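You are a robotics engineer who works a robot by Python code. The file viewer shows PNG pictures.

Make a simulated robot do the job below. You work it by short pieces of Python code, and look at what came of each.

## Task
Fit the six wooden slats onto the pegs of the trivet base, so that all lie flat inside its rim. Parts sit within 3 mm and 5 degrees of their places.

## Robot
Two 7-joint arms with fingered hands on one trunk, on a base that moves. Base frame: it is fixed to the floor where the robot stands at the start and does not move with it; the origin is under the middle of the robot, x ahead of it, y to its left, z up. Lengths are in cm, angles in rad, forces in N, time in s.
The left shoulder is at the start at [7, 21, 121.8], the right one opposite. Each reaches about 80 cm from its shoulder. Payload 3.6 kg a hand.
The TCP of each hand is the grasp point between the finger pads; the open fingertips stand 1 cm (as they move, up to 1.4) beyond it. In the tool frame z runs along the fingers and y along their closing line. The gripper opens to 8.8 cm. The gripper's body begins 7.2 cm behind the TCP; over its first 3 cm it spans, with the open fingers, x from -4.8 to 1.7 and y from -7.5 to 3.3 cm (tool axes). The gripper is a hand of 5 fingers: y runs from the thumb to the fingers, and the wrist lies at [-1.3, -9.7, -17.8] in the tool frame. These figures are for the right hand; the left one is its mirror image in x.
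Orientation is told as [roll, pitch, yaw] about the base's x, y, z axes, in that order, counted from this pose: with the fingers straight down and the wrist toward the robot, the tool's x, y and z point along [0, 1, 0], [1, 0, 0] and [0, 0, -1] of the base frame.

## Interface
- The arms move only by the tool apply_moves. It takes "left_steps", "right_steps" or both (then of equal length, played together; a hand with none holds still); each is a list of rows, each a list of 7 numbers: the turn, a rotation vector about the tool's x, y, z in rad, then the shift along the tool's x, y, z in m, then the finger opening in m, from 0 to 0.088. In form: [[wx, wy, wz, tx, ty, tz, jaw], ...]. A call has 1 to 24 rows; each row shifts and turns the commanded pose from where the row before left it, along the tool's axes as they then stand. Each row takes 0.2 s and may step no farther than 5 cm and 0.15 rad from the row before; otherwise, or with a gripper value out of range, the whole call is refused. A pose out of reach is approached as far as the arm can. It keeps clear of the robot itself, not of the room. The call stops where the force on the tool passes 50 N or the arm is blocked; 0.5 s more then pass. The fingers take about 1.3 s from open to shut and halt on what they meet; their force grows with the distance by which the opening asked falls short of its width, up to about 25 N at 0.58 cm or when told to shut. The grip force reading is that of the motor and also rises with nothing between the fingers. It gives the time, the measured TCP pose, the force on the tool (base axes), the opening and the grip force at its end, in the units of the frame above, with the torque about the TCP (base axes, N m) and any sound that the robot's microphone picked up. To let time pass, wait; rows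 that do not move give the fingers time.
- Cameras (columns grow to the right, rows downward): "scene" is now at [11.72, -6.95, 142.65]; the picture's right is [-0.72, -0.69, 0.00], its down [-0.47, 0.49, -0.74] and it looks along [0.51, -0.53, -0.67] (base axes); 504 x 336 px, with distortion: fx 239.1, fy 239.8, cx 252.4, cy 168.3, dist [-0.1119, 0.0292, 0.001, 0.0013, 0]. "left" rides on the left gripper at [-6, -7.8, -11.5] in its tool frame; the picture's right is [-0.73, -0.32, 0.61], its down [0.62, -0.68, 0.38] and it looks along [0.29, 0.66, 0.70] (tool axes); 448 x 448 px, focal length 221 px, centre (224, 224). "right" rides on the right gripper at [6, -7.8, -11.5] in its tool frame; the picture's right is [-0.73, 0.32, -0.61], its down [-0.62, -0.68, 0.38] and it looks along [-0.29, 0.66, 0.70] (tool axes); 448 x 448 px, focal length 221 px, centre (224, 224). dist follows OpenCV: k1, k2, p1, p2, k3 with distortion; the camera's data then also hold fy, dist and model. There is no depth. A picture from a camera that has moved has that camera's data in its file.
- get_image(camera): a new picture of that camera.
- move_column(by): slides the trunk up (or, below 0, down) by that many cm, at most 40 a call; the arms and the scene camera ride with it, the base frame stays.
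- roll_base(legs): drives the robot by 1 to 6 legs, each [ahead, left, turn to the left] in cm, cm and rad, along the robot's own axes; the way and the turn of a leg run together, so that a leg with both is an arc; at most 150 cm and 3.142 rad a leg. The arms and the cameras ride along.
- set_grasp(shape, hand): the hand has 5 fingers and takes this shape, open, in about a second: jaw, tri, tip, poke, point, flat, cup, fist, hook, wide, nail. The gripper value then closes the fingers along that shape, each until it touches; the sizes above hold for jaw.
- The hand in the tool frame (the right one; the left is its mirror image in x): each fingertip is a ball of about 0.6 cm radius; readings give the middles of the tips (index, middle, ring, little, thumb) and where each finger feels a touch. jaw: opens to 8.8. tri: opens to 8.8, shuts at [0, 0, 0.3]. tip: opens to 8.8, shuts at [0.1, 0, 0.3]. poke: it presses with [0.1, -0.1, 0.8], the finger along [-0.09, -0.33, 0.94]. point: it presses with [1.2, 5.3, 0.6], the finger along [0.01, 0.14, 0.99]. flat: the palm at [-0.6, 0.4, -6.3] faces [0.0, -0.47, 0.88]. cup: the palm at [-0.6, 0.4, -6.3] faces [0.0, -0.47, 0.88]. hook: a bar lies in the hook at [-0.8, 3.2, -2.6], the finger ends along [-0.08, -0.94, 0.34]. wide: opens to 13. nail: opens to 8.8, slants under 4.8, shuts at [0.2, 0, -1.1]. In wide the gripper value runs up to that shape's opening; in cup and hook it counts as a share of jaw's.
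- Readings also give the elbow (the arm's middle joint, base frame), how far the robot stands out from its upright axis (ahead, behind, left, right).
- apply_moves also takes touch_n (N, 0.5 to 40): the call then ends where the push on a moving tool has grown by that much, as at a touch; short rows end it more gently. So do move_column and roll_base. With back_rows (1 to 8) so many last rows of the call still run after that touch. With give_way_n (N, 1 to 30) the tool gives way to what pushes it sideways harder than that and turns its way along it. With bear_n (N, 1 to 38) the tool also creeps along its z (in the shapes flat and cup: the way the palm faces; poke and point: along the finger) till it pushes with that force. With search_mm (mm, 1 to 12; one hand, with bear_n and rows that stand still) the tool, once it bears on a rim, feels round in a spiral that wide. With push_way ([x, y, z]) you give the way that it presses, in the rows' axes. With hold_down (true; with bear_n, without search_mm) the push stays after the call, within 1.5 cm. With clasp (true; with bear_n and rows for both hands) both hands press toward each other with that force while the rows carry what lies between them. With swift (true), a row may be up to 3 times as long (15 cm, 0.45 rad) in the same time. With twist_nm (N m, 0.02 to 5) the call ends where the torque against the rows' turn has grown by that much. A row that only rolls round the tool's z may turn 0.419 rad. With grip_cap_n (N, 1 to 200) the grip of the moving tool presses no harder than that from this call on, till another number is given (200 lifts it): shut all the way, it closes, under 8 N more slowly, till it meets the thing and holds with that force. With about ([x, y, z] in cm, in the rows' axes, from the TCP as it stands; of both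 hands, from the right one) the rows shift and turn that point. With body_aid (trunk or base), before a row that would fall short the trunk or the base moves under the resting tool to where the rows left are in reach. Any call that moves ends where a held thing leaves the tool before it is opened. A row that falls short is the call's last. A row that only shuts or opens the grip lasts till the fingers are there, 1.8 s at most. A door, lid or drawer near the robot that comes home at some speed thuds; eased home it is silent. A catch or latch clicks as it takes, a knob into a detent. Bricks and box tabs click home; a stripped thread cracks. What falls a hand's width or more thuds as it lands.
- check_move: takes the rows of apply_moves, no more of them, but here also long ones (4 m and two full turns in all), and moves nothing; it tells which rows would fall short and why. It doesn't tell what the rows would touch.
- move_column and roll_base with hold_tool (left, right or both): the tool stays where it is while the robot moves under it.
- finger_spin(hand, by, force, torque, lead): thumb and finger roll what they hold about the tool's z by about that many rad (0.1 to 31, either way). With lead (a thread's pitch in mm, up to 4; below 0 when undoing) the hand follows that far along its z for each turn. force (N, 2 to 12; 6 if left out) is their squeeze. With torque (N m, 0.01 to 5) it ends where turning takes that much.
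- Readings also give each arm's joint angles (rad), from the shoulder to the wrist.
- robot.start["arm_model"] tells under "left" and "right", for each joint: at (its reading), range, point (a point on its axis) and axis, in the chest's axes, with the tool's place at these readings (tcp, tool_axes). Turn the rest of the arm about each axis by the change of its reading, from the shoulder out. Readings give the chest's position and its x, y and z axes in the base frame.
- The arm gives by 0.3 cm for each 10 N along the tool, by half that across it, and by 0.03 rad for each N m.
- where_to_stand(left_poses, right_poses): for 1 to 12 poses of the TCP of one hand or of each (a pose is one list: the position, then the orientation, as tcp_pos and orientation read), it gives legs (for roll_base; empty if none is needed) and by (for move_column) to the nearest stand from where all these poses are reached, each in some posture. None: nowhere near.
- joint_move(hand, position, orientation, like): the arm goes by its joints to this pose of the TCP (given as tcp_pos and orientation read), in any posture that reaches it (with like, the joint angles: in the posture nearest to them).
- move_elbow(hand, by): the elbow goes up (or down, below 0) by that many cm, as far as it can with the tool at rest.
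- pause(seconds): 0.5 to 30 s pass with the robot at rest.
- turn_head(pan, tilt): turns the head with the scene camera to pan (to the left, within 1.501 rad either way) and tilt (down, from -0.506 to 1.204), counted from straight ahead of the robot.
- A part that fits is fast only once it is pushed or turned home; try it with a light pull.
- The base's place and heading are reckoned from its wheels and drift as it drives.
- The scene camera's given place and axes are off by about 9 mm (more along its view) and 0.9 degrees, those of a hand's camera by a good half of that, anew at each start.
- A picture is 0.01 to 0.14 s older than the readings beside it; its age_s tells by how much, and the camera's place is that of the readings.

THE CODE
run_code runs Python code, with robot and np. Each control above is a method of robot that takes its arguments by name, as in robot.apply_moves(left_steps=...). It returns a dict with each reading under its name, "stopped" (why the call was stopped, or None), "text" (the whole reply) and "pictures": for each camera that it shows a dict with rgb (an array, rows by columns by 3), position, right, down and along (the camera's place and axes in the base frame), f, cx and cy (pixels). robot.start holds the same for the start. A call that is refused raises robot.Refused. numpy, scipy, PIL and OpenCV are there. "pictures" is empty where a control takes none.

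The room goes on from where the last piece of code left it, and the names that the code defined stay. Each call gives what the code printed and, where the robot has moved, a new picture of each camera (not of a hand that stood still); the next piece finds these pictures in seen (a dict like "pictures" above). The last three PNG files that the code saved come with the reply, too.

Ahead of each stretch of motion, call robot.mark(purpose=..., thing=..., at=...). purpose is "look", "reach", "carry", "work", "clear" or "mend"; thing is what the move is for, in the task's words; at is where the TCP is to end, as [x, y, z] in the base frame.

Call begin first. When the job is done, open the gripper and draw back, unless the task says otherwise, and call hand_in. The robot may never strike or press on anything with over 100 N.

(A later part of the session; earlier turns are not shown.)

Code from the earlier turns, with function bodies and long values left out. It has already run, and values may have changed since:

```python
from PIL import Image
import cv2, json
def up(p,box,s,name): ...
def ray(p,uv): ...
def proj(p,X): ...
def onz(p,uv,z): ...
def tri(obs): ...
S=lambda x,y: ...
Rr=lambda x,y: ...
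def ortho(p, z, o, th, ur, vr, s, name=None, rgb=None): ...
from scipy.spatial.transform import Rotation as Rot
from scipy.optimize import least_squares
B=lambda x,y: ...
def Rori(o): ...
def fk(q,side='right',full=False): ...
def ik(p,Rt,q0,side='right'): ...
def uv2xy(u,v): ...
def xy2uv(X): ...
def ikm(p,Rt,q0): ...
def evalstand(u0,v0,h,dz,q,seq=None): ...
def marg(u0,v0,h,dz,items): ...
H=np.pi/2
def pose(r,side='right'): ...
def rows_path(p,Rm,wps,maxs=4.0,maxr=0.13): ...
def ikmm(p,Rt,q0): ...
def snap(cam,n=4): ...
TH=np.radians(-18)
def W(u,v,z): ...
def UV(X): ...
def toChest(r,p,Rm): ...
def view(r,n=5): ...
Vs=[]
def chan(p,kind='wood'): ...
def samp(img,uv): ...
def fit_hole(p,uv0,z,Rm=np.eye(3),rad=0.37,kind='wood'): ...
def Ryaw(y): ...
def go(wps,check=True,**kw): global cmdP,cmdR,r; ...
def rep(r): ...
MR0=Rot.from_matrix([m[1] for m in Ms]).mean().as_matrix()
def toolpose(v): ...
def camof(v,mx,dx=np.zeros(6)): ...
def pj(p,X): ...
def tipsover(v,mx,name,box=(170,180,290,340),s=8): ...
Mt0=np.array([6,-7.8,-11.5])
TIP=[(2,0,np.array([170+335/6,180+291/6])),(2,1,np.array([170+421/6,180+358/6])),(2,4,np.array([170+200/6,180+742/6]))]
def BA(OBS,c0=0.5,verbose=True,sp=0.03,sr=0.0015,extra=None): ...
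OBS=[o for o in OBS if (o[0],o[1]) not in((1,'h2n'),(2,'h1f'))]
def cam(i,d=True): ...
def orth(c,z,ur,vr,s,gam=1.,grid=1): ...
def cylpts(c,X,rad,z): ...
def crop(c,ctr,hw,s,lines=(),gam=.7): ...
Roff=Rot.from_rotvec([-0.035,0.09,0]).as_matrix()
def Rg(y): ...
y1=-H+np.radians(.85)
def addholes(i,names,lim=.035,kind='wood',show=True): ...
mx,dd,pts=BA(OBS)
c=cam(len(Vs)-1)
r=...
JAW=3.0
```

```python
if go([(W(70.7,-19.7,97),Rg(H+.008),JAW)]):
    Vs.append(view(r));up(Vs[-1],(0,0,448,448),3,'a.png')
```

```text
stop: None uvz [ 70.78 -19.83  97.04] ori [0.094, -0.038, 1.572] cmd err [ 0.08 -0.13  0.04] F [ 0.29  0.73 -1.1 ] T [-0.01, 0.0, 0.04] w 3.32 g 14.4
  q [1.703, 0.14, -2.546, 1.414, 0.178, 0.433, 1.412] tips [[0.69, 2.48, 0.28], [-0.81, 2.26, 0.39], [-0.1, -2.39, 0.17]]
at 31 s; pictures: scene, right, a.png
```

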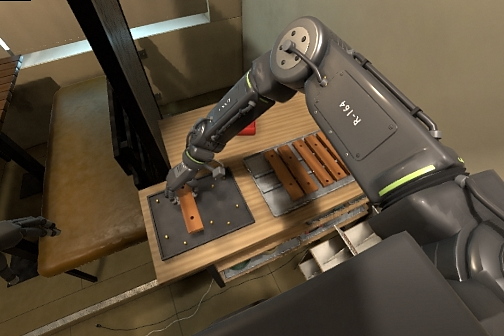

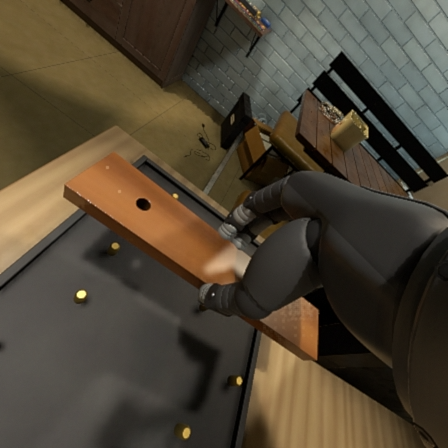

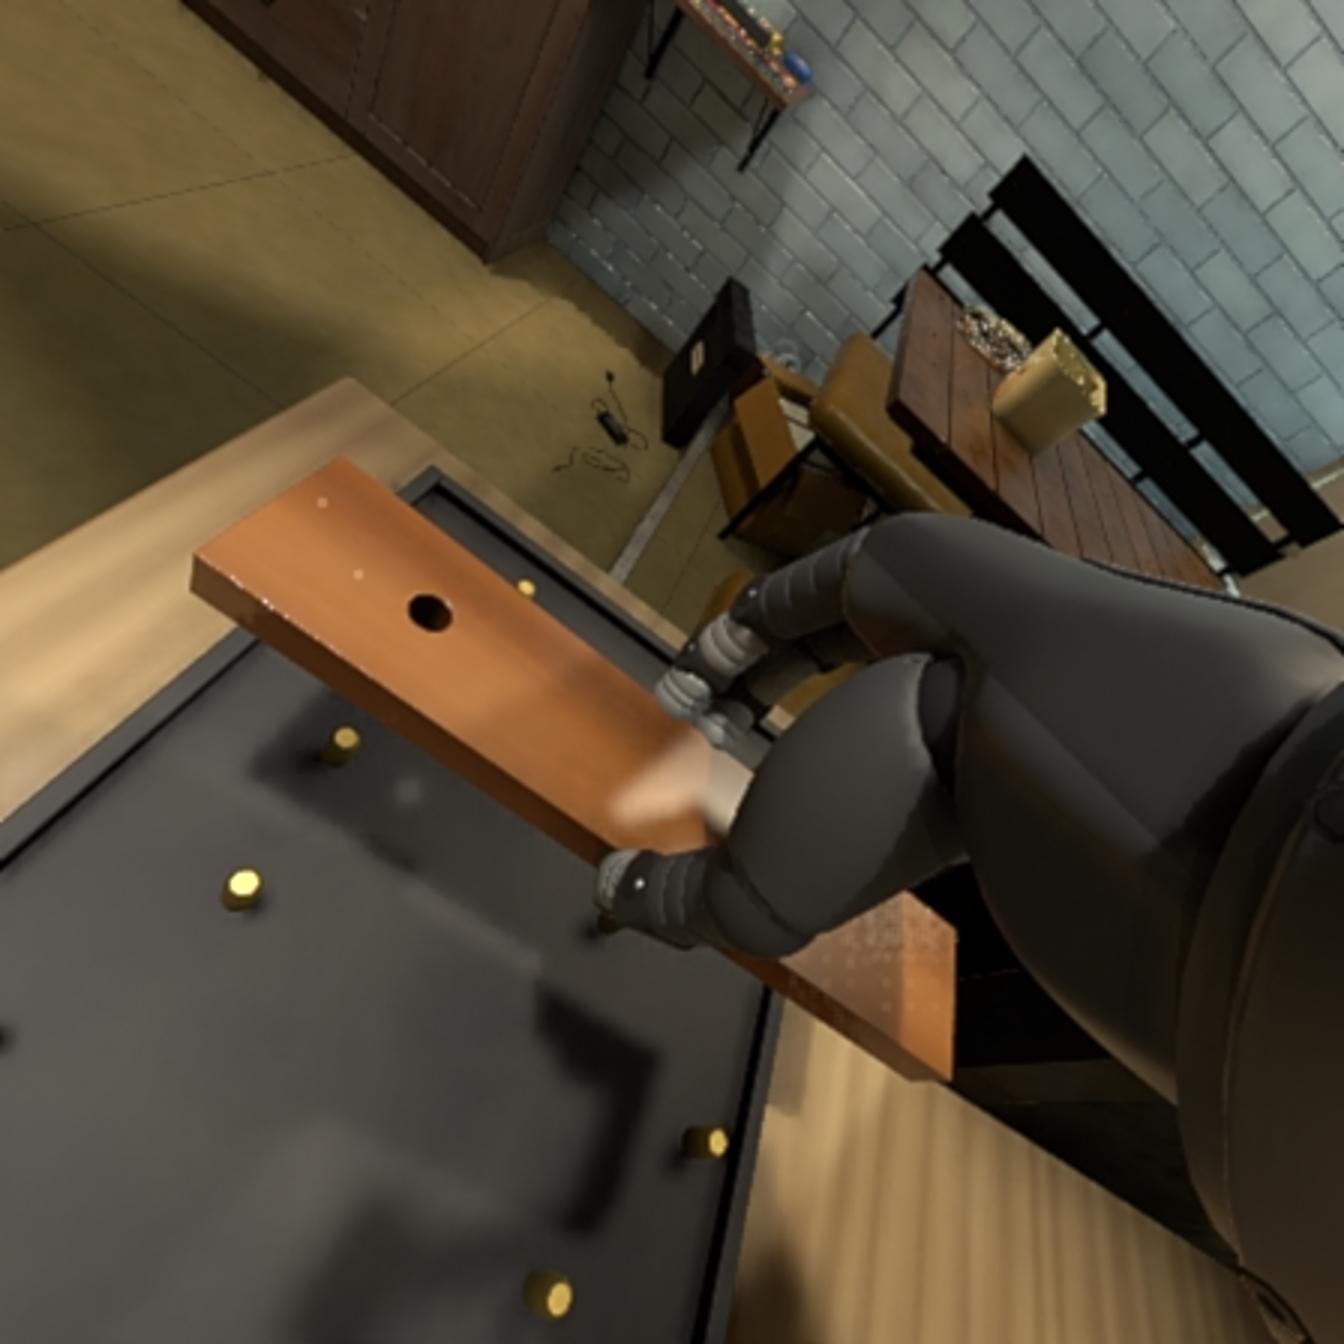

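```python
def fit_peg(p,uv0,z):
    img=p['rgb'].astype(np.float32)[...,:2].mean(2);c=onz(p,[uv0],z)[0];r0=.27
    an=np.linspace(0,2*np.pi,32,endpoint=False);D=np.c_[np.cos(an),np.sin(an),0*an]
    for it in range(4):
        rs=np.linspace(0,0.55,45);E=[]
        for d in D:
            v=samp(img,proj(p,c+rs[:,None]*d));hi=v[:8].mean();lo=v[(rs>r0)&(rs<r0+.22)].min()
            k=np.where(v<(hi+lo)/2)[0]
            if len(k)==0 or k[0]==0 or hi-lo<8: continue
            k=k[0]-1;t=((hi+lo)/2-v[k])/(v[k+1]-v[k]);E.append(np.r_[d,rs[k]+t*(rs[1]-rs[0])])
        E=np.array(E)
        if len(E)<16: return None
        s=least_squares(lambda x:E[:,:2]@x[:2]+x[2]-E[:,3],[0,0,r0],loss='soft_l1',f_scale=.02)
        c=c+np.r_[s.x[:2],0];r0=float(np.clip(s.x[2],.15,.4))
    return proj(p,c)[0],r0,float(np.sqrt(np.mean(s.fun**2)))
def camn(i):
    c=camof(Vs[i],mx);c['cx']=c['cy']=223.5;return c
print(len(Vs))
pg={0:{'p6f':(131/6*3,(120+74/6)*3)},1:{'p6f':(48.6,473.4)},5:{'p1f':(101,370),'p2f':(223,462),'p4n':(151,954),'p5n':(255,1136),'p6n':(490,1042)},6:{'p3n':(346,740),'p4n':(245,883),'p4f':(716,1142),'p5f':(558,1298),'p1n':(526,588)}}
POBS=[]
for i,d in pg.items():
    c=camn(i)
    for n,a in d.items():
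        g=fit_peg(c,np.array(a)/3-.5,89.7);print(i,n,g,UV(onz(c,[g[0]],89.7))[0])
        if n!='p1n':POBS.append((i,n,g[0]))
addholes(4,['h2f','h3f','h4f','h5f','h6f']);addholes(5,['h2n','h3f','h4f','h5f','h2f'])
```

```text
7
0 p6f (array([ 21.58, 131.59]), 0.3045773980131386, 0.007943002785244927) [ 77.88 -32.41  89.7 ]
1 p6f (array([ 16.04, 157.52]), 0.30270498515781286, 0.007963536352711157) [ 78.   -32.32  89.7 ]
5 p1f (array([ 33.77, 122.98]), 0.3186022411007587, 0.017857187053048614) [ 78.09 -10.42  89.7 ]
5 p2f (array([ 74.03, 153.31]), 0.30117944125573953, 0.017030062717976514) [ 77.9  -14.92  89.7 ]
5 p4n (array([ 49.96, 317.59]), 0.289364607602321, 0.005478424030347727) [ 64.59 -23.99  89.7 ]
5 p5n (array([ 84.56, 378.42]), 0.28967402810766585, 0.005707436384472893) [ 62.41 -28.46  89.7 ]
5 p6n (array([164.91, 345.99]), 0.359168576295736, 0.03253373447784225) [ 66.53 -32.82  89.7 ]
6 p3n (array([114.93, 245.45]), 0.29741392202831546, 0.005802858952430957) [ 63.8  -19.59  89.7 ]
6 p4n (array([ 81.  , 293.87]), 0.29292635078885176, 0.006187486209693338) [ 64.25 -24.08  89.7 ]
6 p4f (array([238.88, 380.34]), 0.3008349753011058, 0.0093765689855185) [ 79.24 -23.96  89.7 ]
6 p5f (array([185.99, 432.52]), 0.28888135690044425, 0.005614899537964211) [ 75.85 -28.45  89.7 ]
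6 p1n (array([175.1 , 195.32]), 0.29081706897257303, 0.00805542312847902) [ 65.15 -10.63  89.7 ]
h2f [170.26 152.84] (array([ 0.68, -0.18]), np.float64(0.414), 0.009) True
h3f [222.46 150.39] (array([ 0.38, -0.29]), np.float64(0.366), 0.019) True
h4f [217.99 110.  ] (array([ 0.5 , -0.26]), np.float64(0.349), 0.014) True
h5f [240.44 106.88] (array([ 0.19, -0.39]), np.float64(0.348), 0.044) False
h6f [245.9   92.39] (array([ 0.25, -0.47]), np.float64(0.433), 0.029) True
h2n [314.66 432.27] (array([-1.03,  0.42]), np.float64(0.391), 0.009) True
h3f [342.45 356.82] (array([-1.08,  0.3 ]), np.float64(0.36), 0.025) True
h4f [367.39 352.61] (array([-1.74, -0.12]), np.float64(0.341), 0.02) True
h5f [390.61 379.88] (array([-2.05, -0.36]), np.float64(0.425), 0.036) False
h2f [315.53 314.65] (array([-0.92, -2.79]), np.float64(0.453), 0.04) False
at 31 s; pictures: none, as the robot has not moved
```

```python
POBS=[o for o in POBS if (o[0],o[1])!=(5,'p6n')]
for sp,sr in((0.005,0.0003),(0.03,0.0015),(0.07,0.002)):
    print(sp,sr);mx,dd,pts=BA(OBS+POBS,sp=sp,sr=sr)
    print({k:(UV(d[:3])[0].round(2).tolist(),(d[3:]*1000).round(1).tolist()) for k,d in dd.items()})
    print({k:UV(v)[0].round(2).tolist() for k,v in pts.items() if k[0]=='p' or k[1]=='2'})
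for v in Vs: print(UV(toolpose(v)[0]-v['tp'])[0],Rot.from_matrix(toolpose(v)[1]@v['tR'].T).as_rotvec().round(4).tolist())
```

```text
0.005 0.0003
cost 65.9 rms 0.33 mount [-0.06 -0.64 -0.27] [-0.36  0.03 -0.31] sd [0.03 0.03 0.05] [0.07 0.05 0.07] zsd [0.06 0.12] tips [-1.    0.56 -1.53 -1.61  0.26 -1.86]
[(0, 'h2n', [-0.2, -0.5]), (1, 'h2f', [-0.2, 0.5]), (2, 'h2f', [-0.2, -0.7]), (4, 'h4f', [-0.5, 0.3]), (4, 'h6f', [-0.3, 0.7]), (5, 'h4f', [0.8, 0.1]), (5, 'p4n', [0.0, 2.4])]
{0: ([0.0, 0.0, 0.0], [0.2, -0.6, 0.1]), 1: ([-0.01, -0.0, -0.0], [0.1, 0.3, -0.1]), 2: ([0.0, -0.0, 0.0], [-0.2, -0.0, 0.0]), 3: ([-0.0, -0.0, -0.0], [0.1, 0.0, -0.0]), 4: ([0.0, 0.0, -0.0], [0.2, -0.0, 0.1]), 5: ([-0.0, -0.0, 0.0], [-0.2, 0.1, 0.0]), 6: ([0.0, 0.0, 0.0], [0.0, -0.0, -0.0])}
{'h2f': [78.34, -50.3, 90.93], 'h2n': [65.95, -50.54, 90.93], 'p1f': [77.82, -10.54, 89.93], 'p2f': [77.66, -15.01, 89.93], 'p3n': [63.86, -19.76, 89.93], 'p4f': [79.23, -24.03, 89.93], 'p4n': [64.35, -24.21, 89.93], 'p5f': [75.87, -28.5, 89.93], 'p5n': [62.32, -28.54, 89.93], 'p6f': [77.76, -32.38, 89.93]}
0.03 0.0015
cost 27.8 rms 0.11 mount [-0.08 -0.49 -0.17] [-0.16 -0.01 -0.32] sd [0.04 0.04 0.06] [0.08 0.08 0.12] zsd [0.07 0.21] tips [-0.57  0.61 -0.97 -1.45  0.32 -0.75]
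[]
{0: ([0.02, 0.01, 0.02], [1.2, -2.6, 1.1]), 1: ([-0.03, 0.0, -0.03], [1.0, 1.3, -0.8]), 2: ([0.03, -0.01, 0.02], [-0.8, -0.4, 0.1]), 3: ([-0.02, -0.01, 0.0], [-0.4, 0.3, 0.6]), 4: ([0.01, 0.01, -0.01], [1.0, -0.1, -0.1]), 5: ([-0.06, -0.03, 0.0], [-1.5, 1.0, -0.8]), 6: ([0.04, 0.02, 0.0], [0.1, -0.7, 0.1])}
{'h2f': [78.31, -50.31, 90.84], 'h2n': [65.96, -50.6, 90.84], 'p1f': [77.47, -10.98, 90.23], 'p2f': [77.32, -15.34, 90.23], 'p3n': [63.97, -19.86, 90.23], 'p4f': [79.01, -24.01, 90.23], 'p4n': [64.43, -24.2, 90.23], 'p5f': [75.72, -28.39, 90.23], 'p5n': [62.34, -28.55, 90.23], 'p6f': [77.48, -32.6, 90.23]}
0.07 0.002
cost 17.5 rms 0.09 mount [-0.05 -0.44 -0.13] [-0.1  -0.09 -0.26] sd [0.05 0.05 0.07] [0.09 0.1  0.15] zsd [0.09 0.26] tips [-0.34  0.75 -0.72 -1.29  0.55 -0.21]
[]
{0: ([0.05, 0.03, 0.04], [1.2, -1.5, 1.2]), 1: ([-0.05, -0.03, -0.09], [0.5, 0.7, -0.7]), 2: ([0.05, -0.02, 0.05], [-0.3, -0.1, -0.4]), 3: ([-0.03, -0.0, 0.01], [-0.6, 0.4, 1.2]), 4: ([0.01, 0.01, -0.01], [0.7, -0.1, -0.3]), 5: ([-0.1, -0.01, 0.01], [-1.2, 0.4, -1.0]), 6: ([0.08, 0.01, -0.0], [-0.1, -0.5, 0.2])}
{'h2f': [78.31, -50.37, 90.77], 'h2n': [65.94, -50.65, 90.77], 'p1f': [77.57, -10.87, 90.04], 'p2f': [77.42, -15.25, 90.04], 'p3n': [63.99, -19.77, 90.04], 'p4f': [79.15, -23.96, 90.04], 'p4n': [64.45, -24.15, 90.04], 'p5f': [75.84, -28.38, 90.04], 'p5n': [62.33, -28.54, 90.04], 'p6f': [77.53, -32.64, 90.04]}
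[-0.31  0.11  0.06] [-0.0016, -0.0019, -0.0015]
[-0.02  0.    0.12] [0.0019, 0.0003, -0.0003]
[-0.08 -0.11 -0.03] [0.0012, 0.0001, 0.0017]
[ 0.08  0.11 -0.05] [0.0037, -0.0004, -0.0]
[-0.09  0.18  0.11] [0.0011, -0.0007, -0.0014]
[-0.02  0.06 -0.01] [0.0006, -0.0016, 0.0019]
[-0.12 -0.03 -0.  ] [-0.0043, 0.0025, 0.0005]
at 31 s; pictures: none, as the robot has not moved
```

```python
mx,dd,pts=BA(OBS+POBS,sp=.06,sr=.0018,verbose=False)
c=cam(6);ims=[]
for n in('p4n','p4f','p5f'):
    X=pts[n];ims.append(crop(c,pj(c,X-[0,0,.4])[0],14,16,[(cylpts(c,X,.29,X[2]),(0,255,0)),(cylpts(c,X,.37,X[2]-.1),(255,0,0)),(cylpts(c,X,.37,X[2]-1.1),(0,128,255))],gam=.6))
ims2=[crop(cam(i),(143,203),14,16,gam=.6) for i in(4,5,6)]
Image.fromarray(np.vstack([np.hstack(ims),np.hstack(ims2)])).save('a.png')
for i in (4,5,6):
    c=cam(i);print(fit_hole(c,(143,203),c['T'][2]+0.03,rad=.4),fit_hole(c,(143,203),c['T'][2]+0.03,rad=.4,kind='R'))
```

```text
(array([142.66, 203.06]), np.float64(0.43174899300087016), 0.02171048084326405) (array([142.67, 203.27]), np.float64(0.4379794533657222), 0.011368473474305854)
(array([143.12, 203.09]), np.float64(0.4544137615660202), 0.012533510756319036) (array([143.1 , 202.94]), np.float64(0.44241648270200445), 0.01173600638820319)
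(array([142.88, 203.75]), np.float64(0.4273468165917497), 0.00910567347794433) (array([142.87, 203.87]), np.float64(0.4336666831184226), 0.00915687636237366)
at 31 s; pictures: a.png
```

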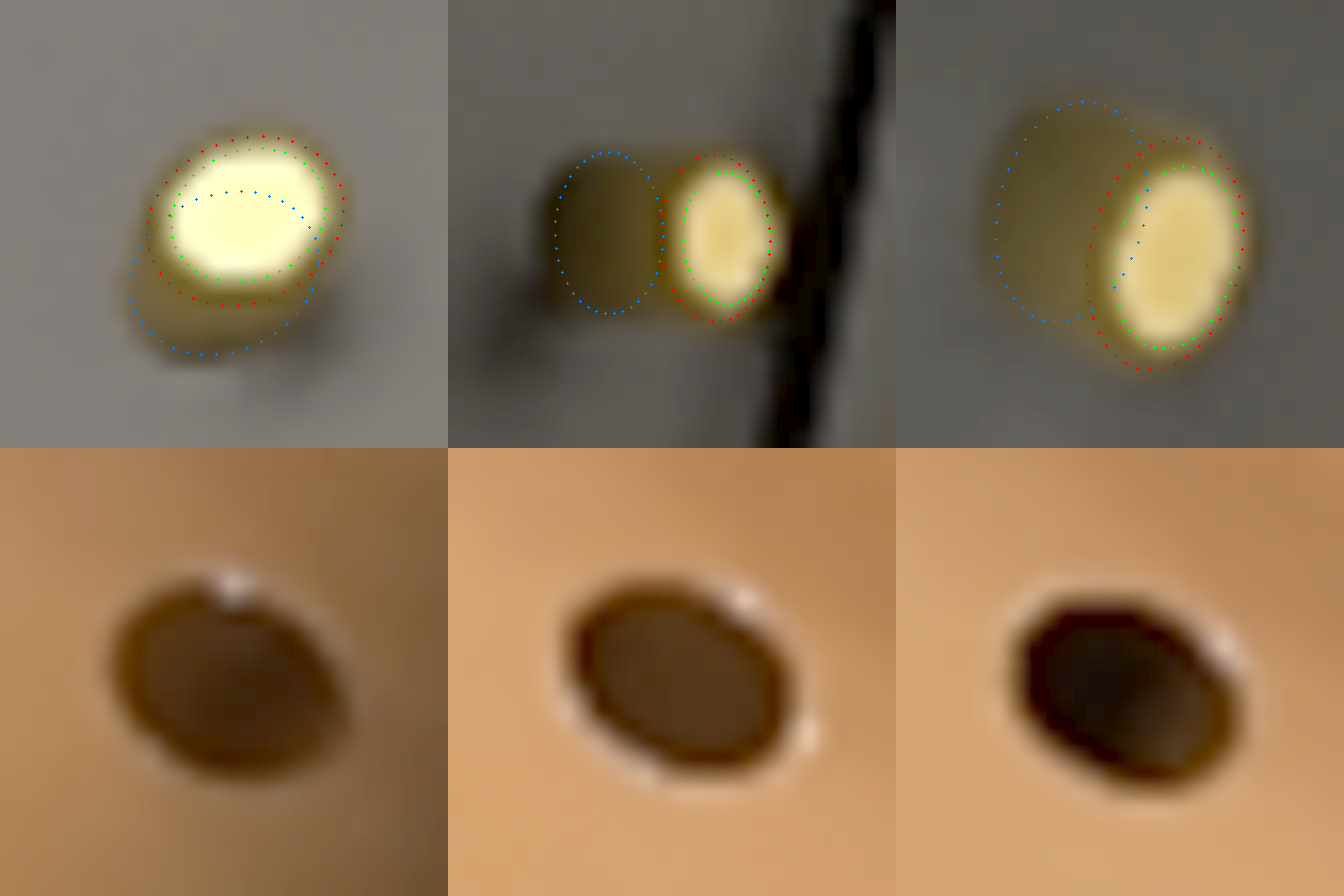

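```python
HP=np.array([(645,690),(685,628),(745,570),(855,520),(900,505),(1090,548),(1344,622),(1344,1344),(1262,1344),(1228,1275),(1168,1105),(1072,1035),(965,878),(815,948),(770,968),(690,960),(615,932),(580,905),(588,845),(715,838),(738,778),(712,757)])/3
def handmask(v):
    m=np.zeros((448,448),np.uint8);cv2.fillPoly(m,[HP.round().astype(np.int32)],1)
    tips=v.get('tips',np.array(robot.start['right_fingertips']))
    Rm=Rot.from_rotvec(mx[3:6]).as_matrix()@MR0;Xc=(tips-(Mt0+mx[:3]))@Rm;uv=223.5+220.9*Xc[:,:2]/Xc[:,2:]
    for i,w,root in((0,26,(285,195)),(1,26,(285,205)),(4,36,(255,290))):
        cv2.line(m,tuple(uv[i].round().astype(int).tolist()),root,1,w)
    return m
def lin(v):
    if 'lin' not in v: v['lin']=(v['rgb'].astype(np.float32)/255)**2.2
    return v['lin']
def measure(v,uv,tn,srch,mask=None,minrel=.12):
    """uv, tn: predicted points and unit tangents; gives found points, normals, ok"""
    L=lin(v);nn=np.c_[-tn[:,1],tn[:,0]];st=.25;ss=np.arange(-srch-2,srch+2+1e-6,st)
    G=uv[:,None,None,:]+ss[None,:,None,None]*nn[:,None,None,:]+np.array([-1,0,1.])[None,None,:,None]*tn[:,None,None,:]
    pr=np.stack([cv2.remap(L[...,k],G[...,0].reshape(len(uv),-1).astype(np.float32),G[...,1].reshape(len(uv),-1).astype(np.float32),cv2.INTER_CUBIC).reshape(G.shape[:3]).mean(2) for k in range(3)],-1)
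    g=np.gradient(pr,axis=1)/st;out=np.zeros(len(uv));ok=np.zeros(len(uv),bool)
    gs=np.gradient(np.maximum(pr,0)**.5,axis=1);mag=np.linalg.norm(gs,axis=2)*np.exp(-.5*(ss/(srch*.9))**2)*(np.abs(ss)<=srch)
    for i in range(len(uv)):
        k=mag[i].argmax()
        if abs(ss[k])>=srch-.01: continue
        d=g[i,k]/(np.linalg.norm(g[i,k])+1e-9);gp=g[i]@d
        k=max(range(max(k-4,5),min(k+5,len(ss)-5)),key=lambda j:gp[j]);w=np.maximum(gp[k-5:k+6]-.35*gp[k],0)
        if w.sum()<=0: continue
        out[i]=(w*ss[k-5:k+6]).sum()/w.sum();ok[i]=gp[k]/(np.linalg.norm(pr[i,k])+.01)>minrel
    ok&=(uv.min(1)>4)&(uv.max(1)<443)
    if mask is not None:
        q=np.clip(uv.round().astype(int),0,447);ok&=mask[q[:,1],q[:,0]]==0
    return uv+out[:,None]*nn,nn,ok
def Rz(a): return np.array([[np.cos(a),-np.sin(a),0],[np.sin(a),np.cos(a),0],[0,0,1]])
def seg(a,b,n,trim=.04):
    t=np.linspace(trim,1-trim,n)[:,None];return np.array(a,float)*(1-t)+np.array(b,float)*t,np.tile(np.array(b,float)-a,(n,1))
# unit-box edges: coordinates in (+-1,+-1,0/-1)
def box_edges(eye,half,T,dist_px=None):
    """visible edges of a box (top at z=0) seen from eye (box frame); unit coordinates"""
    E=[]
    for ax,sg in((1,1),(1,-1),(0,1),(0,-1)):
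        a=np.zeros(3);b=np.zeros(3);a[ax]=b[ax]=sg;a[1-ax]=-1;b[1-ax]=1;n=40 if ax==1 else 12
        front=sg*eye[ax]-half[ax];mid=(a+b)/2*np.r_[half,T];dd_=np.linalg.norm(eye-mid)
        wpx=220*T*front/dd_**2
        tr=.03 if ax==1 else .1
        if wpx<0.15: E.append(seg(a,b,n,tr))
        elif wpx>3.2: E.append(seg(a,b,n,tr));E.append(seg(a-[0,0,1],b-[0,0,1],n,tr))
    return np.vstack([e[0] for e in E]),np.vstack([e[1] for e in E])
def meas3(v,c,X,Tn,srch,mask):
    uv=pj(c,X);t=pj(c,X+1e-3*Tn/np.linalg.norm(Tn,axis=1,keepdims=True))-uv;t/=np.linalg.norm(t,axis=1,keepdims=True)
    m,nn,ok=measure(v,uv,t,srch,mask);ok&=(X-c['position'])@c['along']>1
    return m,nn,ok
ROW={1:(3,-1),2:(1,1),3:(6,-1),4:(2,1),5:(5,1),6:(4,-1)};SL={v[0]:(k,v[1]) for k,v in ROW.items()}
G={'L':20.,'Wd':3.97,'T':1.2,'zt':pts['h2f'][2],'bu':70.9,'bv':-21.9,'by':0.004,'zp':90.0,'pitch':4.4,'ra':10.8,'rb':13.75,'zr':89.6,'rw':.55,'zf':88.85,'ou':0.,'zb':88.5}
cu={1:70.86,2:70.95,3:70.86,4:70.9,5:71.1,6:71.25}
for k in range(1,7):
    f,n=UV(pts[f'h{k}f'])[0],UV(pts[f'h{k}n'])[0];y=np.arctan2(f[1]-n[1],f[0]-n[0])
    G.update({f'u{k}':cu[k],f'v{k}':n[1]+(cu[k]-n[0])*y,f'y{k}':y,f'f{k}':f[0]-cu[k],f'n{k}':n[0]-cu[k]})
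def slatpose(G,k): return W(G[f'u{k}'],G[f'v{k}'],G['zt']),Rz(TH+G[f'y{k}'])
def basepose(G): return W(G['bu'],G['bv'],0),Rz(TH+G['by'])
def pegloc(G,row,e):
    k,s=SL[row];x=G[f'{e}{k}'] if s>0 else -G[f"{'n' if e=='f' else 'f'}{k}"]
    return np.array([x+G['ou'],(3.5-row)*G['pitch'],G['zp']])
def point(G,name):
    if name[0]=='h':
        t,Rm=slatpose(G,int(name[1]));return t+Rm[:,0]*G[name[2]+name[1]]
    t,Rm=basepose(G);return t+Rm@pegloc(G,int(name[1]),name[2])
def rim_edges(G,eye):
    """rows: sx, sy, inner flag, level(0 rim top,1 floor,2 table)"""
    E=[]
    for ax,sg in((1,1),(1,-1),(0,1),(0,-1)):
        a=np.zeros(3);b=np.zeros(3);a[ax]=b[ax]=sg;a[1-ax]=-1;b[1-ax]=1;half=(G['ra'],G['rb'])[ax]
        P_,T_=seg(a,b,45,.04);front=sg*eye[ax]-half
        if front<0: E.append((np.c_[P_[:,:2],0*P_[:,0],0*P_[:,0]],T_))
        if front<-6:
            E.append((np.c_[P_[:,:2],1+0*P_[:,0],0*P_[:,0]],T_));E.append((np.c_[P_[:,:2],1+0*P_[:,0],1+0*P_[:,0]],T_))
        if front>2: E.append((np.c_[P_[:,:2],0*P_[:,0],2+0*P_[:,0]],T_))
    return np.vstack([e[0] for e in E]),np.vstack([e[1] for e in E])
def rimX(G,Q):
    t,Rm=basepose(G);z=np.array([G['zr'],G['zf'],G['zb']])[Q[:,3].astype(int)]
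    return t+np.c_[Q[:,0]*(G['ra']-G['rw']*Q[:,2]),Q[:,1]*(G['rb']-G['rw']*Q[:,2]),z]@Rm.T
def overlay(v,sets,name,s=3,box=(0,0,448,448),gam=.7):
    im=np.array(Image.fromarray(v['rgb']).crop(box).resize(((box[2]-box[0])*s,(box[3]-box[1])*s),Image.BICUBIC));im=(255*(im/255.)**gam).astype(np.uint8)
    for L,col in sets:
        for w in L:
            if np.abs(w).max()<2000:cv2.circle(im,tuple(int(round(t)) for t in (w+.5-box[:2])*s),1,col,-1)
    if name:Image.fromarray(im).save(name)
    return im
for i,nm in((5,'a.png'),(6,'b.png')):
    c=cam(i);t,Rm=basepose(G);Q,T_=rim_edges(G,Rm.T@(c['position']-t))
    overlay(Vs[i],[(pj(c,rimX(G,Q)),(0,255,0)),(pj(c,[point(G,f'p{a}{e}') for a in range(1,7) for e in 'nf']),(255,0,0))],nm)
```

```text
at 31 s; pictures: a.png, b.png
```

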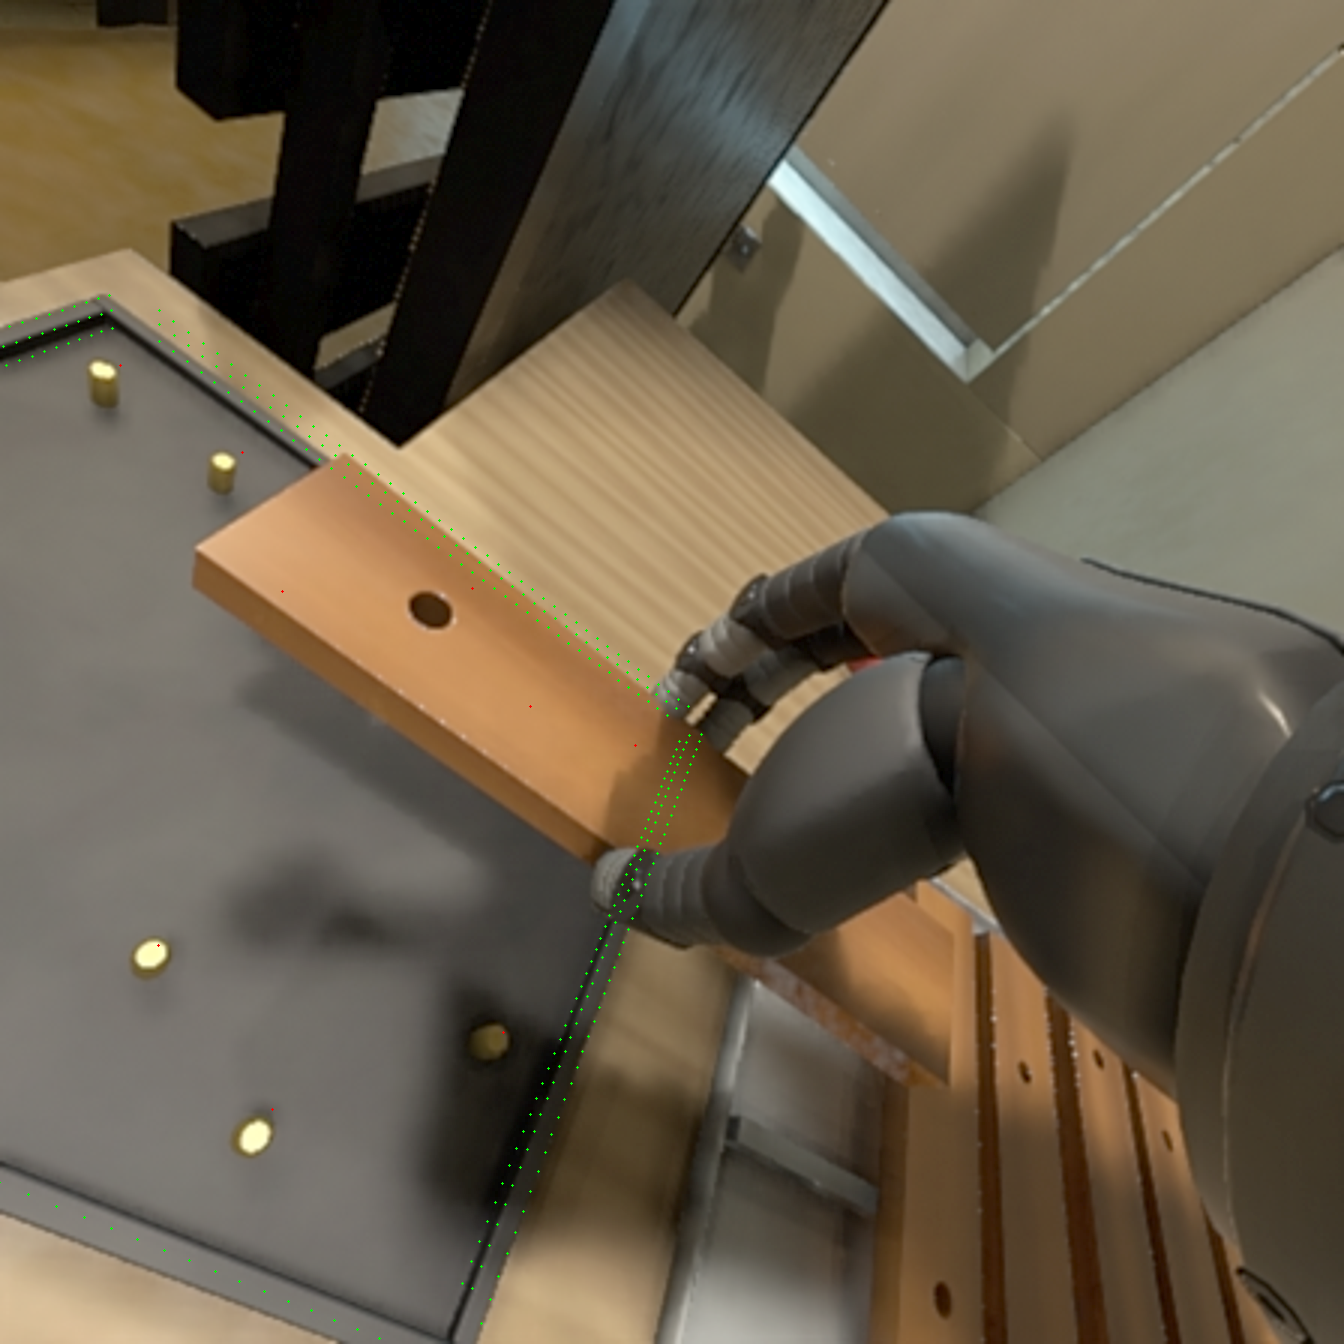

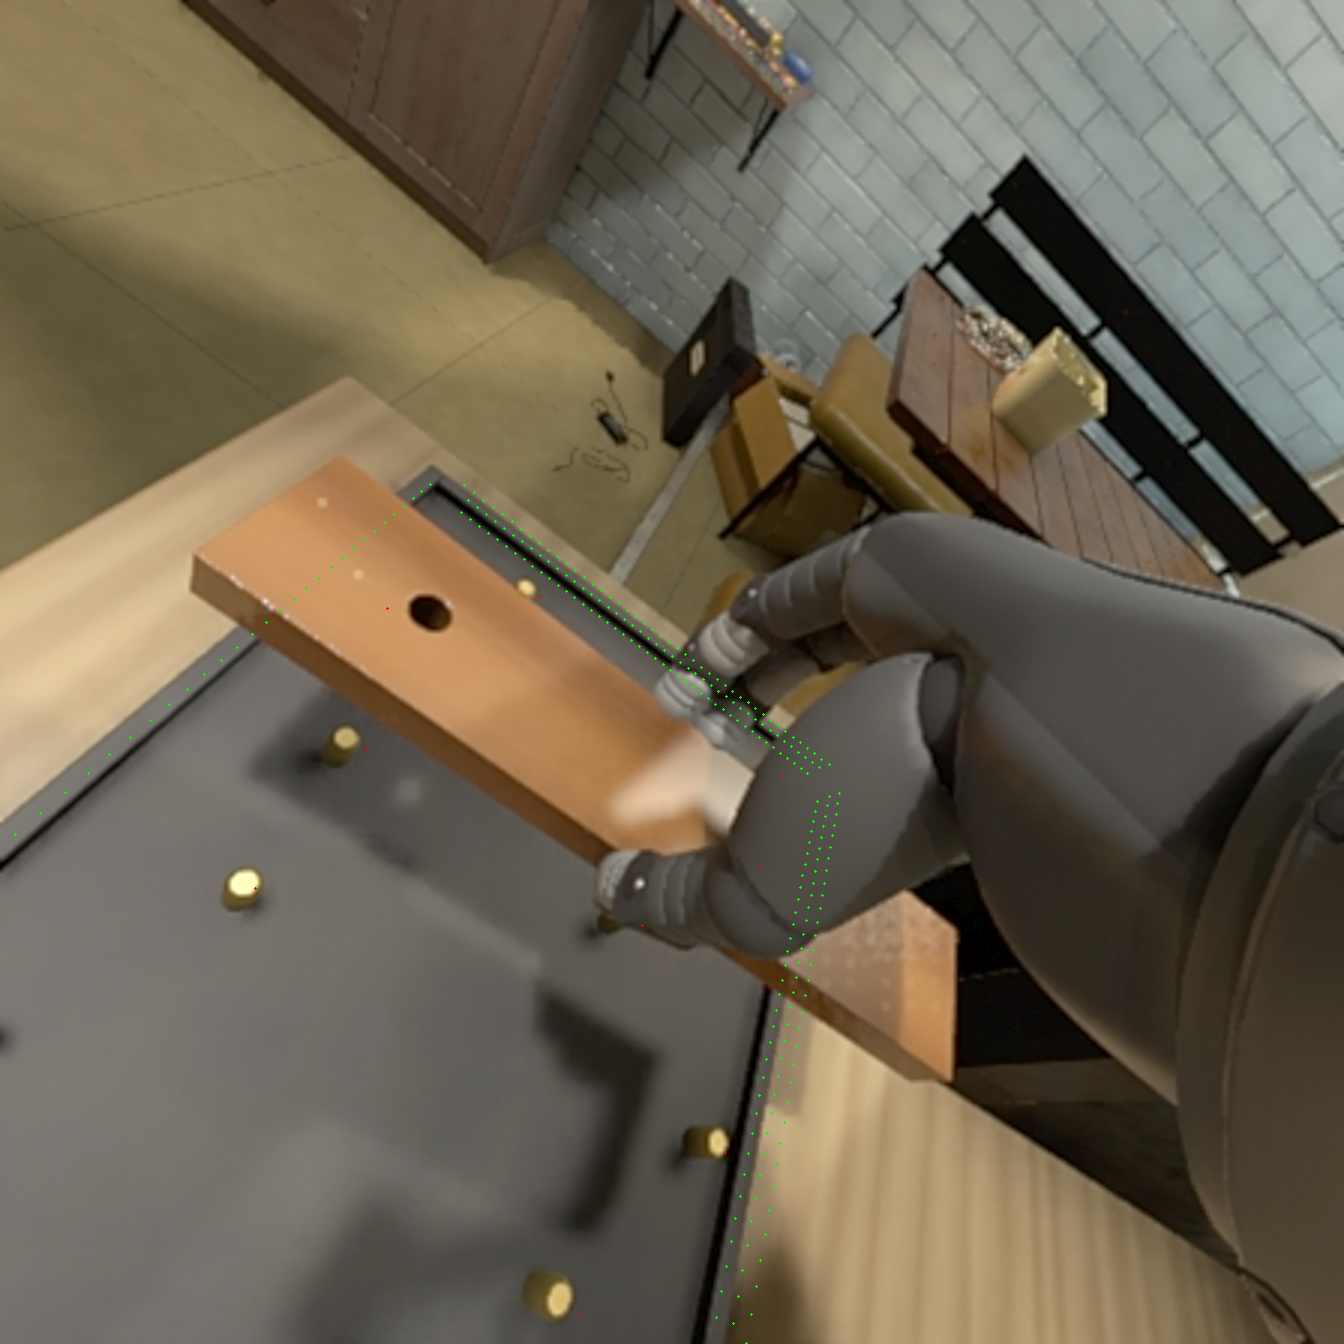

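```python
def rim_edges(G,eye):
    E=[]
    for ax,sg in((1,1),(1,-1),(0,1),(0,-1)):
        a=np.zeros(3);b=np.zeros(3);a[ax]=b[ax]=sg;a[1-ax]=-1;b[1-ax]=1;half=(G['ra'],G['rb'])[ax]
        P_,T_=seg(a,b,45,.03);front=sg*eye[ax]-half
        if front<0: E.append((np.c_[P_[:,:2],0*P_[:,0],0*P_[:,0]],T_))
        if front>2: E.append((np.c_[P_[:,:2],0*P_[:,0],2+0*P_[:,0]],T_))
    return np.vstack([e[0] for e in E]),np.vstack([e[1] for e in E])
HELD=np.array([(180,550),(345,442),(970,925),(965,1095),(905,1095),(180,598)])/3
def fullmask(v):
    m=handmask(v)
    if v.get('held'):cv2.fillPoly(m,[HELD.round().astype(np.int32)],1);m=cv2.dilate(m,np.ones((5,5),np.uint8))
    return m
for i in(4,5,6):Vs[i]['held']=1
def half(G): return np.array([G['L']/2,G['Wd']/2,G['T']])
def collect(G,rimviews,slatviews,srch):
    E=[]
    for i in rimviews:
        c=cam(i);t,Rm=basepose(G);Q,T_=rim_edges(G,Rm.T@(c['position']-t))
        m,nn,ok=meas3(Vs[i],c,rimX(G,Q),T_@Rm.T,srch,fullmask(Vs[i]))
        if ok.sum():E.append((i,'rim',Q[ok],m[ok],nn[ok]))
    for i,ks in slatviews.items():
        c=cam(i)
        for k in ks:
            t,Rm=slatpose(G,k);Q,T_=box_edges(Rm.T@(c['position']-t),half(G)[:2],G['T'])
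            m,nn,ok=meas3(Vs[i],c,t+(Q*half(G))@Rm.T,T_@Rm.T,min(srch,2.),fullmask(Vs[i]))
            if ok.sum():E.append((i,k,Q[ok],m[ok],nn[ok]))
    return E
TPc={}
def tp_best(i):
    if i not in TPc:
        v=Vs[i];t,Rt=toolpose(v)
        if i>0: t=(t+v['tp'])/2;Rt=Rot.from_matrix([Rt,v['tR']]).mean().as_matrix()
        TPc[i]=(t,Rt)
    return TPc[i]
def mkcam(i,mx,d):
    t,Rt=tp_best(i);t=t+d[:3];Rt=Rot.from_rotvec(d[3:]).as_matrix()@Rt
    Rc=Rt@Rot.from_rotvec(mx[3:6]).as_matrix()@MR0
    return dict(position=t+Rt@(Mt0+mx[:3]),right=Rc[:,0],down=Rc[:,1],along=Rc[:,2],T=t,RT=Rt,f=220.9,cx=223.5,cy=223.5,rgb=Vs[i]['rgb'],tips=Vs[i].get('tips'))
def cam(i): return mkcam(i,mx,dd.get(i,np.zeros(6)))
def rob(e): return np.sign(e)*np.sqrt(2*np.log1p(e*e/2))
def gfit(PO,E,free,pri={},verbose=True):
    global mx,dd,G
    vi=sorted({o[0] for o in PO}|{e[0] for e in E});G0=dict(G)
    x0=np.r_[mx,np.ravel([dd.get(i,np.zeros(6)) for i in vi]),[G[k] for k in free]]
    tipX=np.array([Vs[v]['tips'][i] for v,i,_ in TIP]);tipuv=np.array([t[2] for t in TIP])
    def un(x):
        g=dict(G0);g.update(zip(free,x[6+6*len(vi):]));return x[:6],x[6:6+6*len(vi)].reshape(-1,6),g
    def f(x,raw=False):
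        m,d,g=un(x);cs={i:mkcam(i,m,d[j]) for j,i in enumerate(vi)};pp={n:point(g,n) for n in {o[1] for o in PO}}
        e=np.array([pj(cs[o[0]],pp[o[1]])[0]-o[2] for o in PO]);ee=[]
        for i,k,Q,mm,nn in E:
            if k=='rim':X=rimX(g,Q)
            else:t,Rm=slatpose(g,k);X=t+(Q*half(g))@Rm.T
            ee.append(((pj(cs[i],X)-mm)*nn).sum(1))
        if raw:return e,ee
        Xc=(tipX-Mt0-m[:3])@(Rot.from_rotvec(m[3:6]).as_matrix()@MR0);et=224+220.9*Xc[:,:2]/Xc[:,2:]-tipuv
        return np.concatenate([rob(e.ravel()/.15)]+[.35*rob(a/.2) for a in ee]+[et.ravel()/.8,m[:3]/.35,m[3:]/.006,(d[:,:3]/.045).ravel(),(d[:,3:]/.0013).ravel(),[(g[k]-G0[k])/1. for k in free],[(g[k]-a)/s for k,(a,s) in pri.items()]])
    s=least_squares(f,x0,x_scale='jac',max_nfev=25);m,d,g=un(s.x);mx=m;dd.update(dict(zip(vi,d)));G=g
    if verbose:
        e,ee=f(s.x,True);sd=np.sqrt(np.diag(np.linalg.inv(s.jac.T@s.jac)))
        print('cost %.1f pt rms %.2f'%(s.cost,np.sqrt((e**2).mean())),'mount',mx[:3],np.degrees(mx[3:]))
        print('bad',[(o[0],o[1],a.round(1).tolist()) for o,a in zip(PO,e) if np.abs(a).max()>.4])
        print('edges',[(E_[0],E_[1],len(a),round(float(np.median(np.abs(a))),2)) for E_,a in zip(E,ee)])
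        print({k:(round(float(G[k]),3),round(float(x),3)) for k,x in zip(free,sd[6+6*len(vi):])})
G.update(bu=70.45,bv=-21.9,ra=10.8)
POBS.append((6,'p1n',np.array([175.1,195.32])))
sl_free=[a+str(k) for k in range(1,7) for a in 'vyfn']
gfit(OBS+POBS,[],['zt','bu','bv','by','zp','pitch']+sl_free)
```

```text
cost 48.3 pt rms 0.18 mount [-0.03 -0.38 -0.14] [ 0.01 -0.06  0.1 ]
bad [(1, 'h1f', [0.0, -0.5]), (5, 'h4f', [0.5, 0.3]), (5, 'p2f', [0.9, -0.7]), (6, 'p1n', [-0.6, -0.1])]
edges []
{'zt': (90.713, 0.068), 'bu': (70.527, 0.032), 'bv': (-21.871, 0.032), 'by': (0.007, 0.001), 'zp': (89.997, 0.072), 'pitch': (4.379, 0.01), 'v1': (-45.081, 0.03), 'y1': (0.016, 0.003), 'f1': (6.387, 0.022), 'n1': (-3.664, 0.021), 'v2': (-50.607, 0.032), 'y2': (0.016, 0.002), 'f2': (7.315, 0.018), 'n2': (-5.07, 0.018), 'v3': (-55.897, 0.035), 'y3': (0.015, 0.002), 'f3': (4.215, 0.014), 'n3': (-6.989, 0.017), 'v4': (-61.922, 0.042), 'y4': (0.016, 0.002), 'f4': (7.247, 0.017), 'n4': (-8.729, 0.02), 'v5': (-67.038, 0.049), 'y5': (0.019, 0.003), 'f5': (5.381, 0.017), 'n5': (-8.183, 0.018), 'v6': (-72.437, 0.055), 'y6': (0.018, 0.003), 'f6': (6.0, 0.015), 'n6': (-8.762, 0.021)}
at 31 s; pictures: none, as the robot has not moved
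```

```python
G['zr']=G['zp']-.45;G['zb']=G['zp']-1.5
sl_free=[a+str(k) for k in range(1,7) for a in 'uvyfn']
FREE=['zt','bu','bv','by','zp','pitch','L','Wd','T','ra','rb','zr','zb','ou']+sl_free
for srch in(6,3,2):
    E=collect(G,[0,1,2,3,5,6],{0:[1,2,3,4,5,6],1:[1,2],2:[1,2],3:[1,2]},srch)
    gfit(OBS+POBS,E,FREE,pri={'ou':(0,.03)},verbose=srch==2)
print({k:(UV(d[:3])[0].round(2).tolist(),(d[3:]*1000).round(1).tolist()) for k,d in dd.items()})
def showE(i,name,**kw):
    c=cam(i);S_=[]
    for e in E:
        if e[0]==i:
            if e[1]=='rim':X=rimX(G,e[2])
            else:t,Rm=slatpose(G,e[1]);X=t+(e[2]*half(G))@Rm.T
            S_+=[(e[3],(255,0,0)),(pj(c,X),(0,255,0))]
    S_.append((pj(c,[point(G,f'p{a}{e}') for a in range(1,7) for e in 'nf']),(0,0,255)))
    overlay(Vs[i],S_,name,**kw)
showE(6,'a.png');showE(0,'b.png',s=6,box=(0,100,220,340))
```

```text
cost 91.2 pt rms 0.11 mount [-0.04 -0.44 -0.12] [-0.11 -0.14 -0.21]
bad []
edges [(0, 'rim', 38, 0.08), (1, 'rim', 34, 0.05), (5, 'rim', 52, 0.1), (6, 'rim', 50, 0.03), (0, 1, 48, 0.11), (0, 2, 52, 0.12), (0, 3, 52, 0.18), (0, 4, 92, 0.15), (0, 5, 52, 0.11), (0, 6, 51, 0.21), (1, 1, 104, 0.2), (1, 2, 64, 0.07), (2, 1, 113, 0.12), (2, 2, 107, 0.09), (3, 1, 104, 0.11), (3, 2, 75, 0.08)]
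{'zt': (90.754, 0.065), 'bu': (70.442, 0.037), 'bv': (-21.846, 0.032), 'by': (0.012, 0.002), 'zp': (89.972, 0.069), 'pitch': (4.387, 0.009), 'L': (19.922, 0.03), 'Wd': (3.982, 0.009), 'T': (1.27, 0.016), 'ra': (10.75, 0.026), 'rb': (13.927, 0.036), 'zr': (89.356, 0.084), 'zb': (88.324, 0.111), 'ou': (-0.001, 0.018), 'u1': (70.813, 0.025), 'v1': (-45.097, 0.025), 'y1': (0.021, 0.002), 'f1': (6.367, 0.019), 'n1': (-3.611, 0.018), 'u2': (70.928, 0.029), 'v2': (-50.591, 0.028), 'y2': (0.021, 0.002), 'f2': (7.387, 0.015), 'n2': (-4.995, 0.017), 'u3': (70.931, 0.046), 'v3': (-55.893, 0.031), 'y3': (0.02, 0.002), 'f3': (4.229, 0.033), 'n3': (-6.982, 0.029), 'u4': (71.079, 0.048), 'v4': (-61.914, 0.036), 'y4': (0.021, 0.002), 'f4': (7.19, 0.025), 'n4': (-8.794, 0.031), 'u5': (71.23, 0.053), 'v5': (-67.048, 0.042), 'y5': (0.023, 0.003), 'f5': (5.407, 0.024), 'n5': (-8.162, 0.022), 'u6': (71.476, 0.06), 'v6': (-72.456, 0.047), 'y6': (0.02, 0.003), 'f6': (5.97, 0.019), 'n6': (-8.805, 0.025)}
{0: ([0.05, 0.04, 0.02], [0.4, -1.1, 1.2]), 1: ([-0.05, -0.07, -0.09], [0.2, 0.5, -0.6]), 2: ([0.03, -0.06, 0.06], [-0.8, 0.2, 0.2]), 3: ([0.01, 0.03, -0.03], [-0.2, 0.1, 0.9]), 4: ([-0.02, 0.01, 0.0], [0.2, -0.1, -1.1]), 5: ([-0.08, 0.04, 0.04], [0.2, 0.3, -0.9]), 6: ([0.06, 0.0, -0.01], [-0.8, -0.6, 0.3])}
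at 31 s; pictures: a.png, b.png
```

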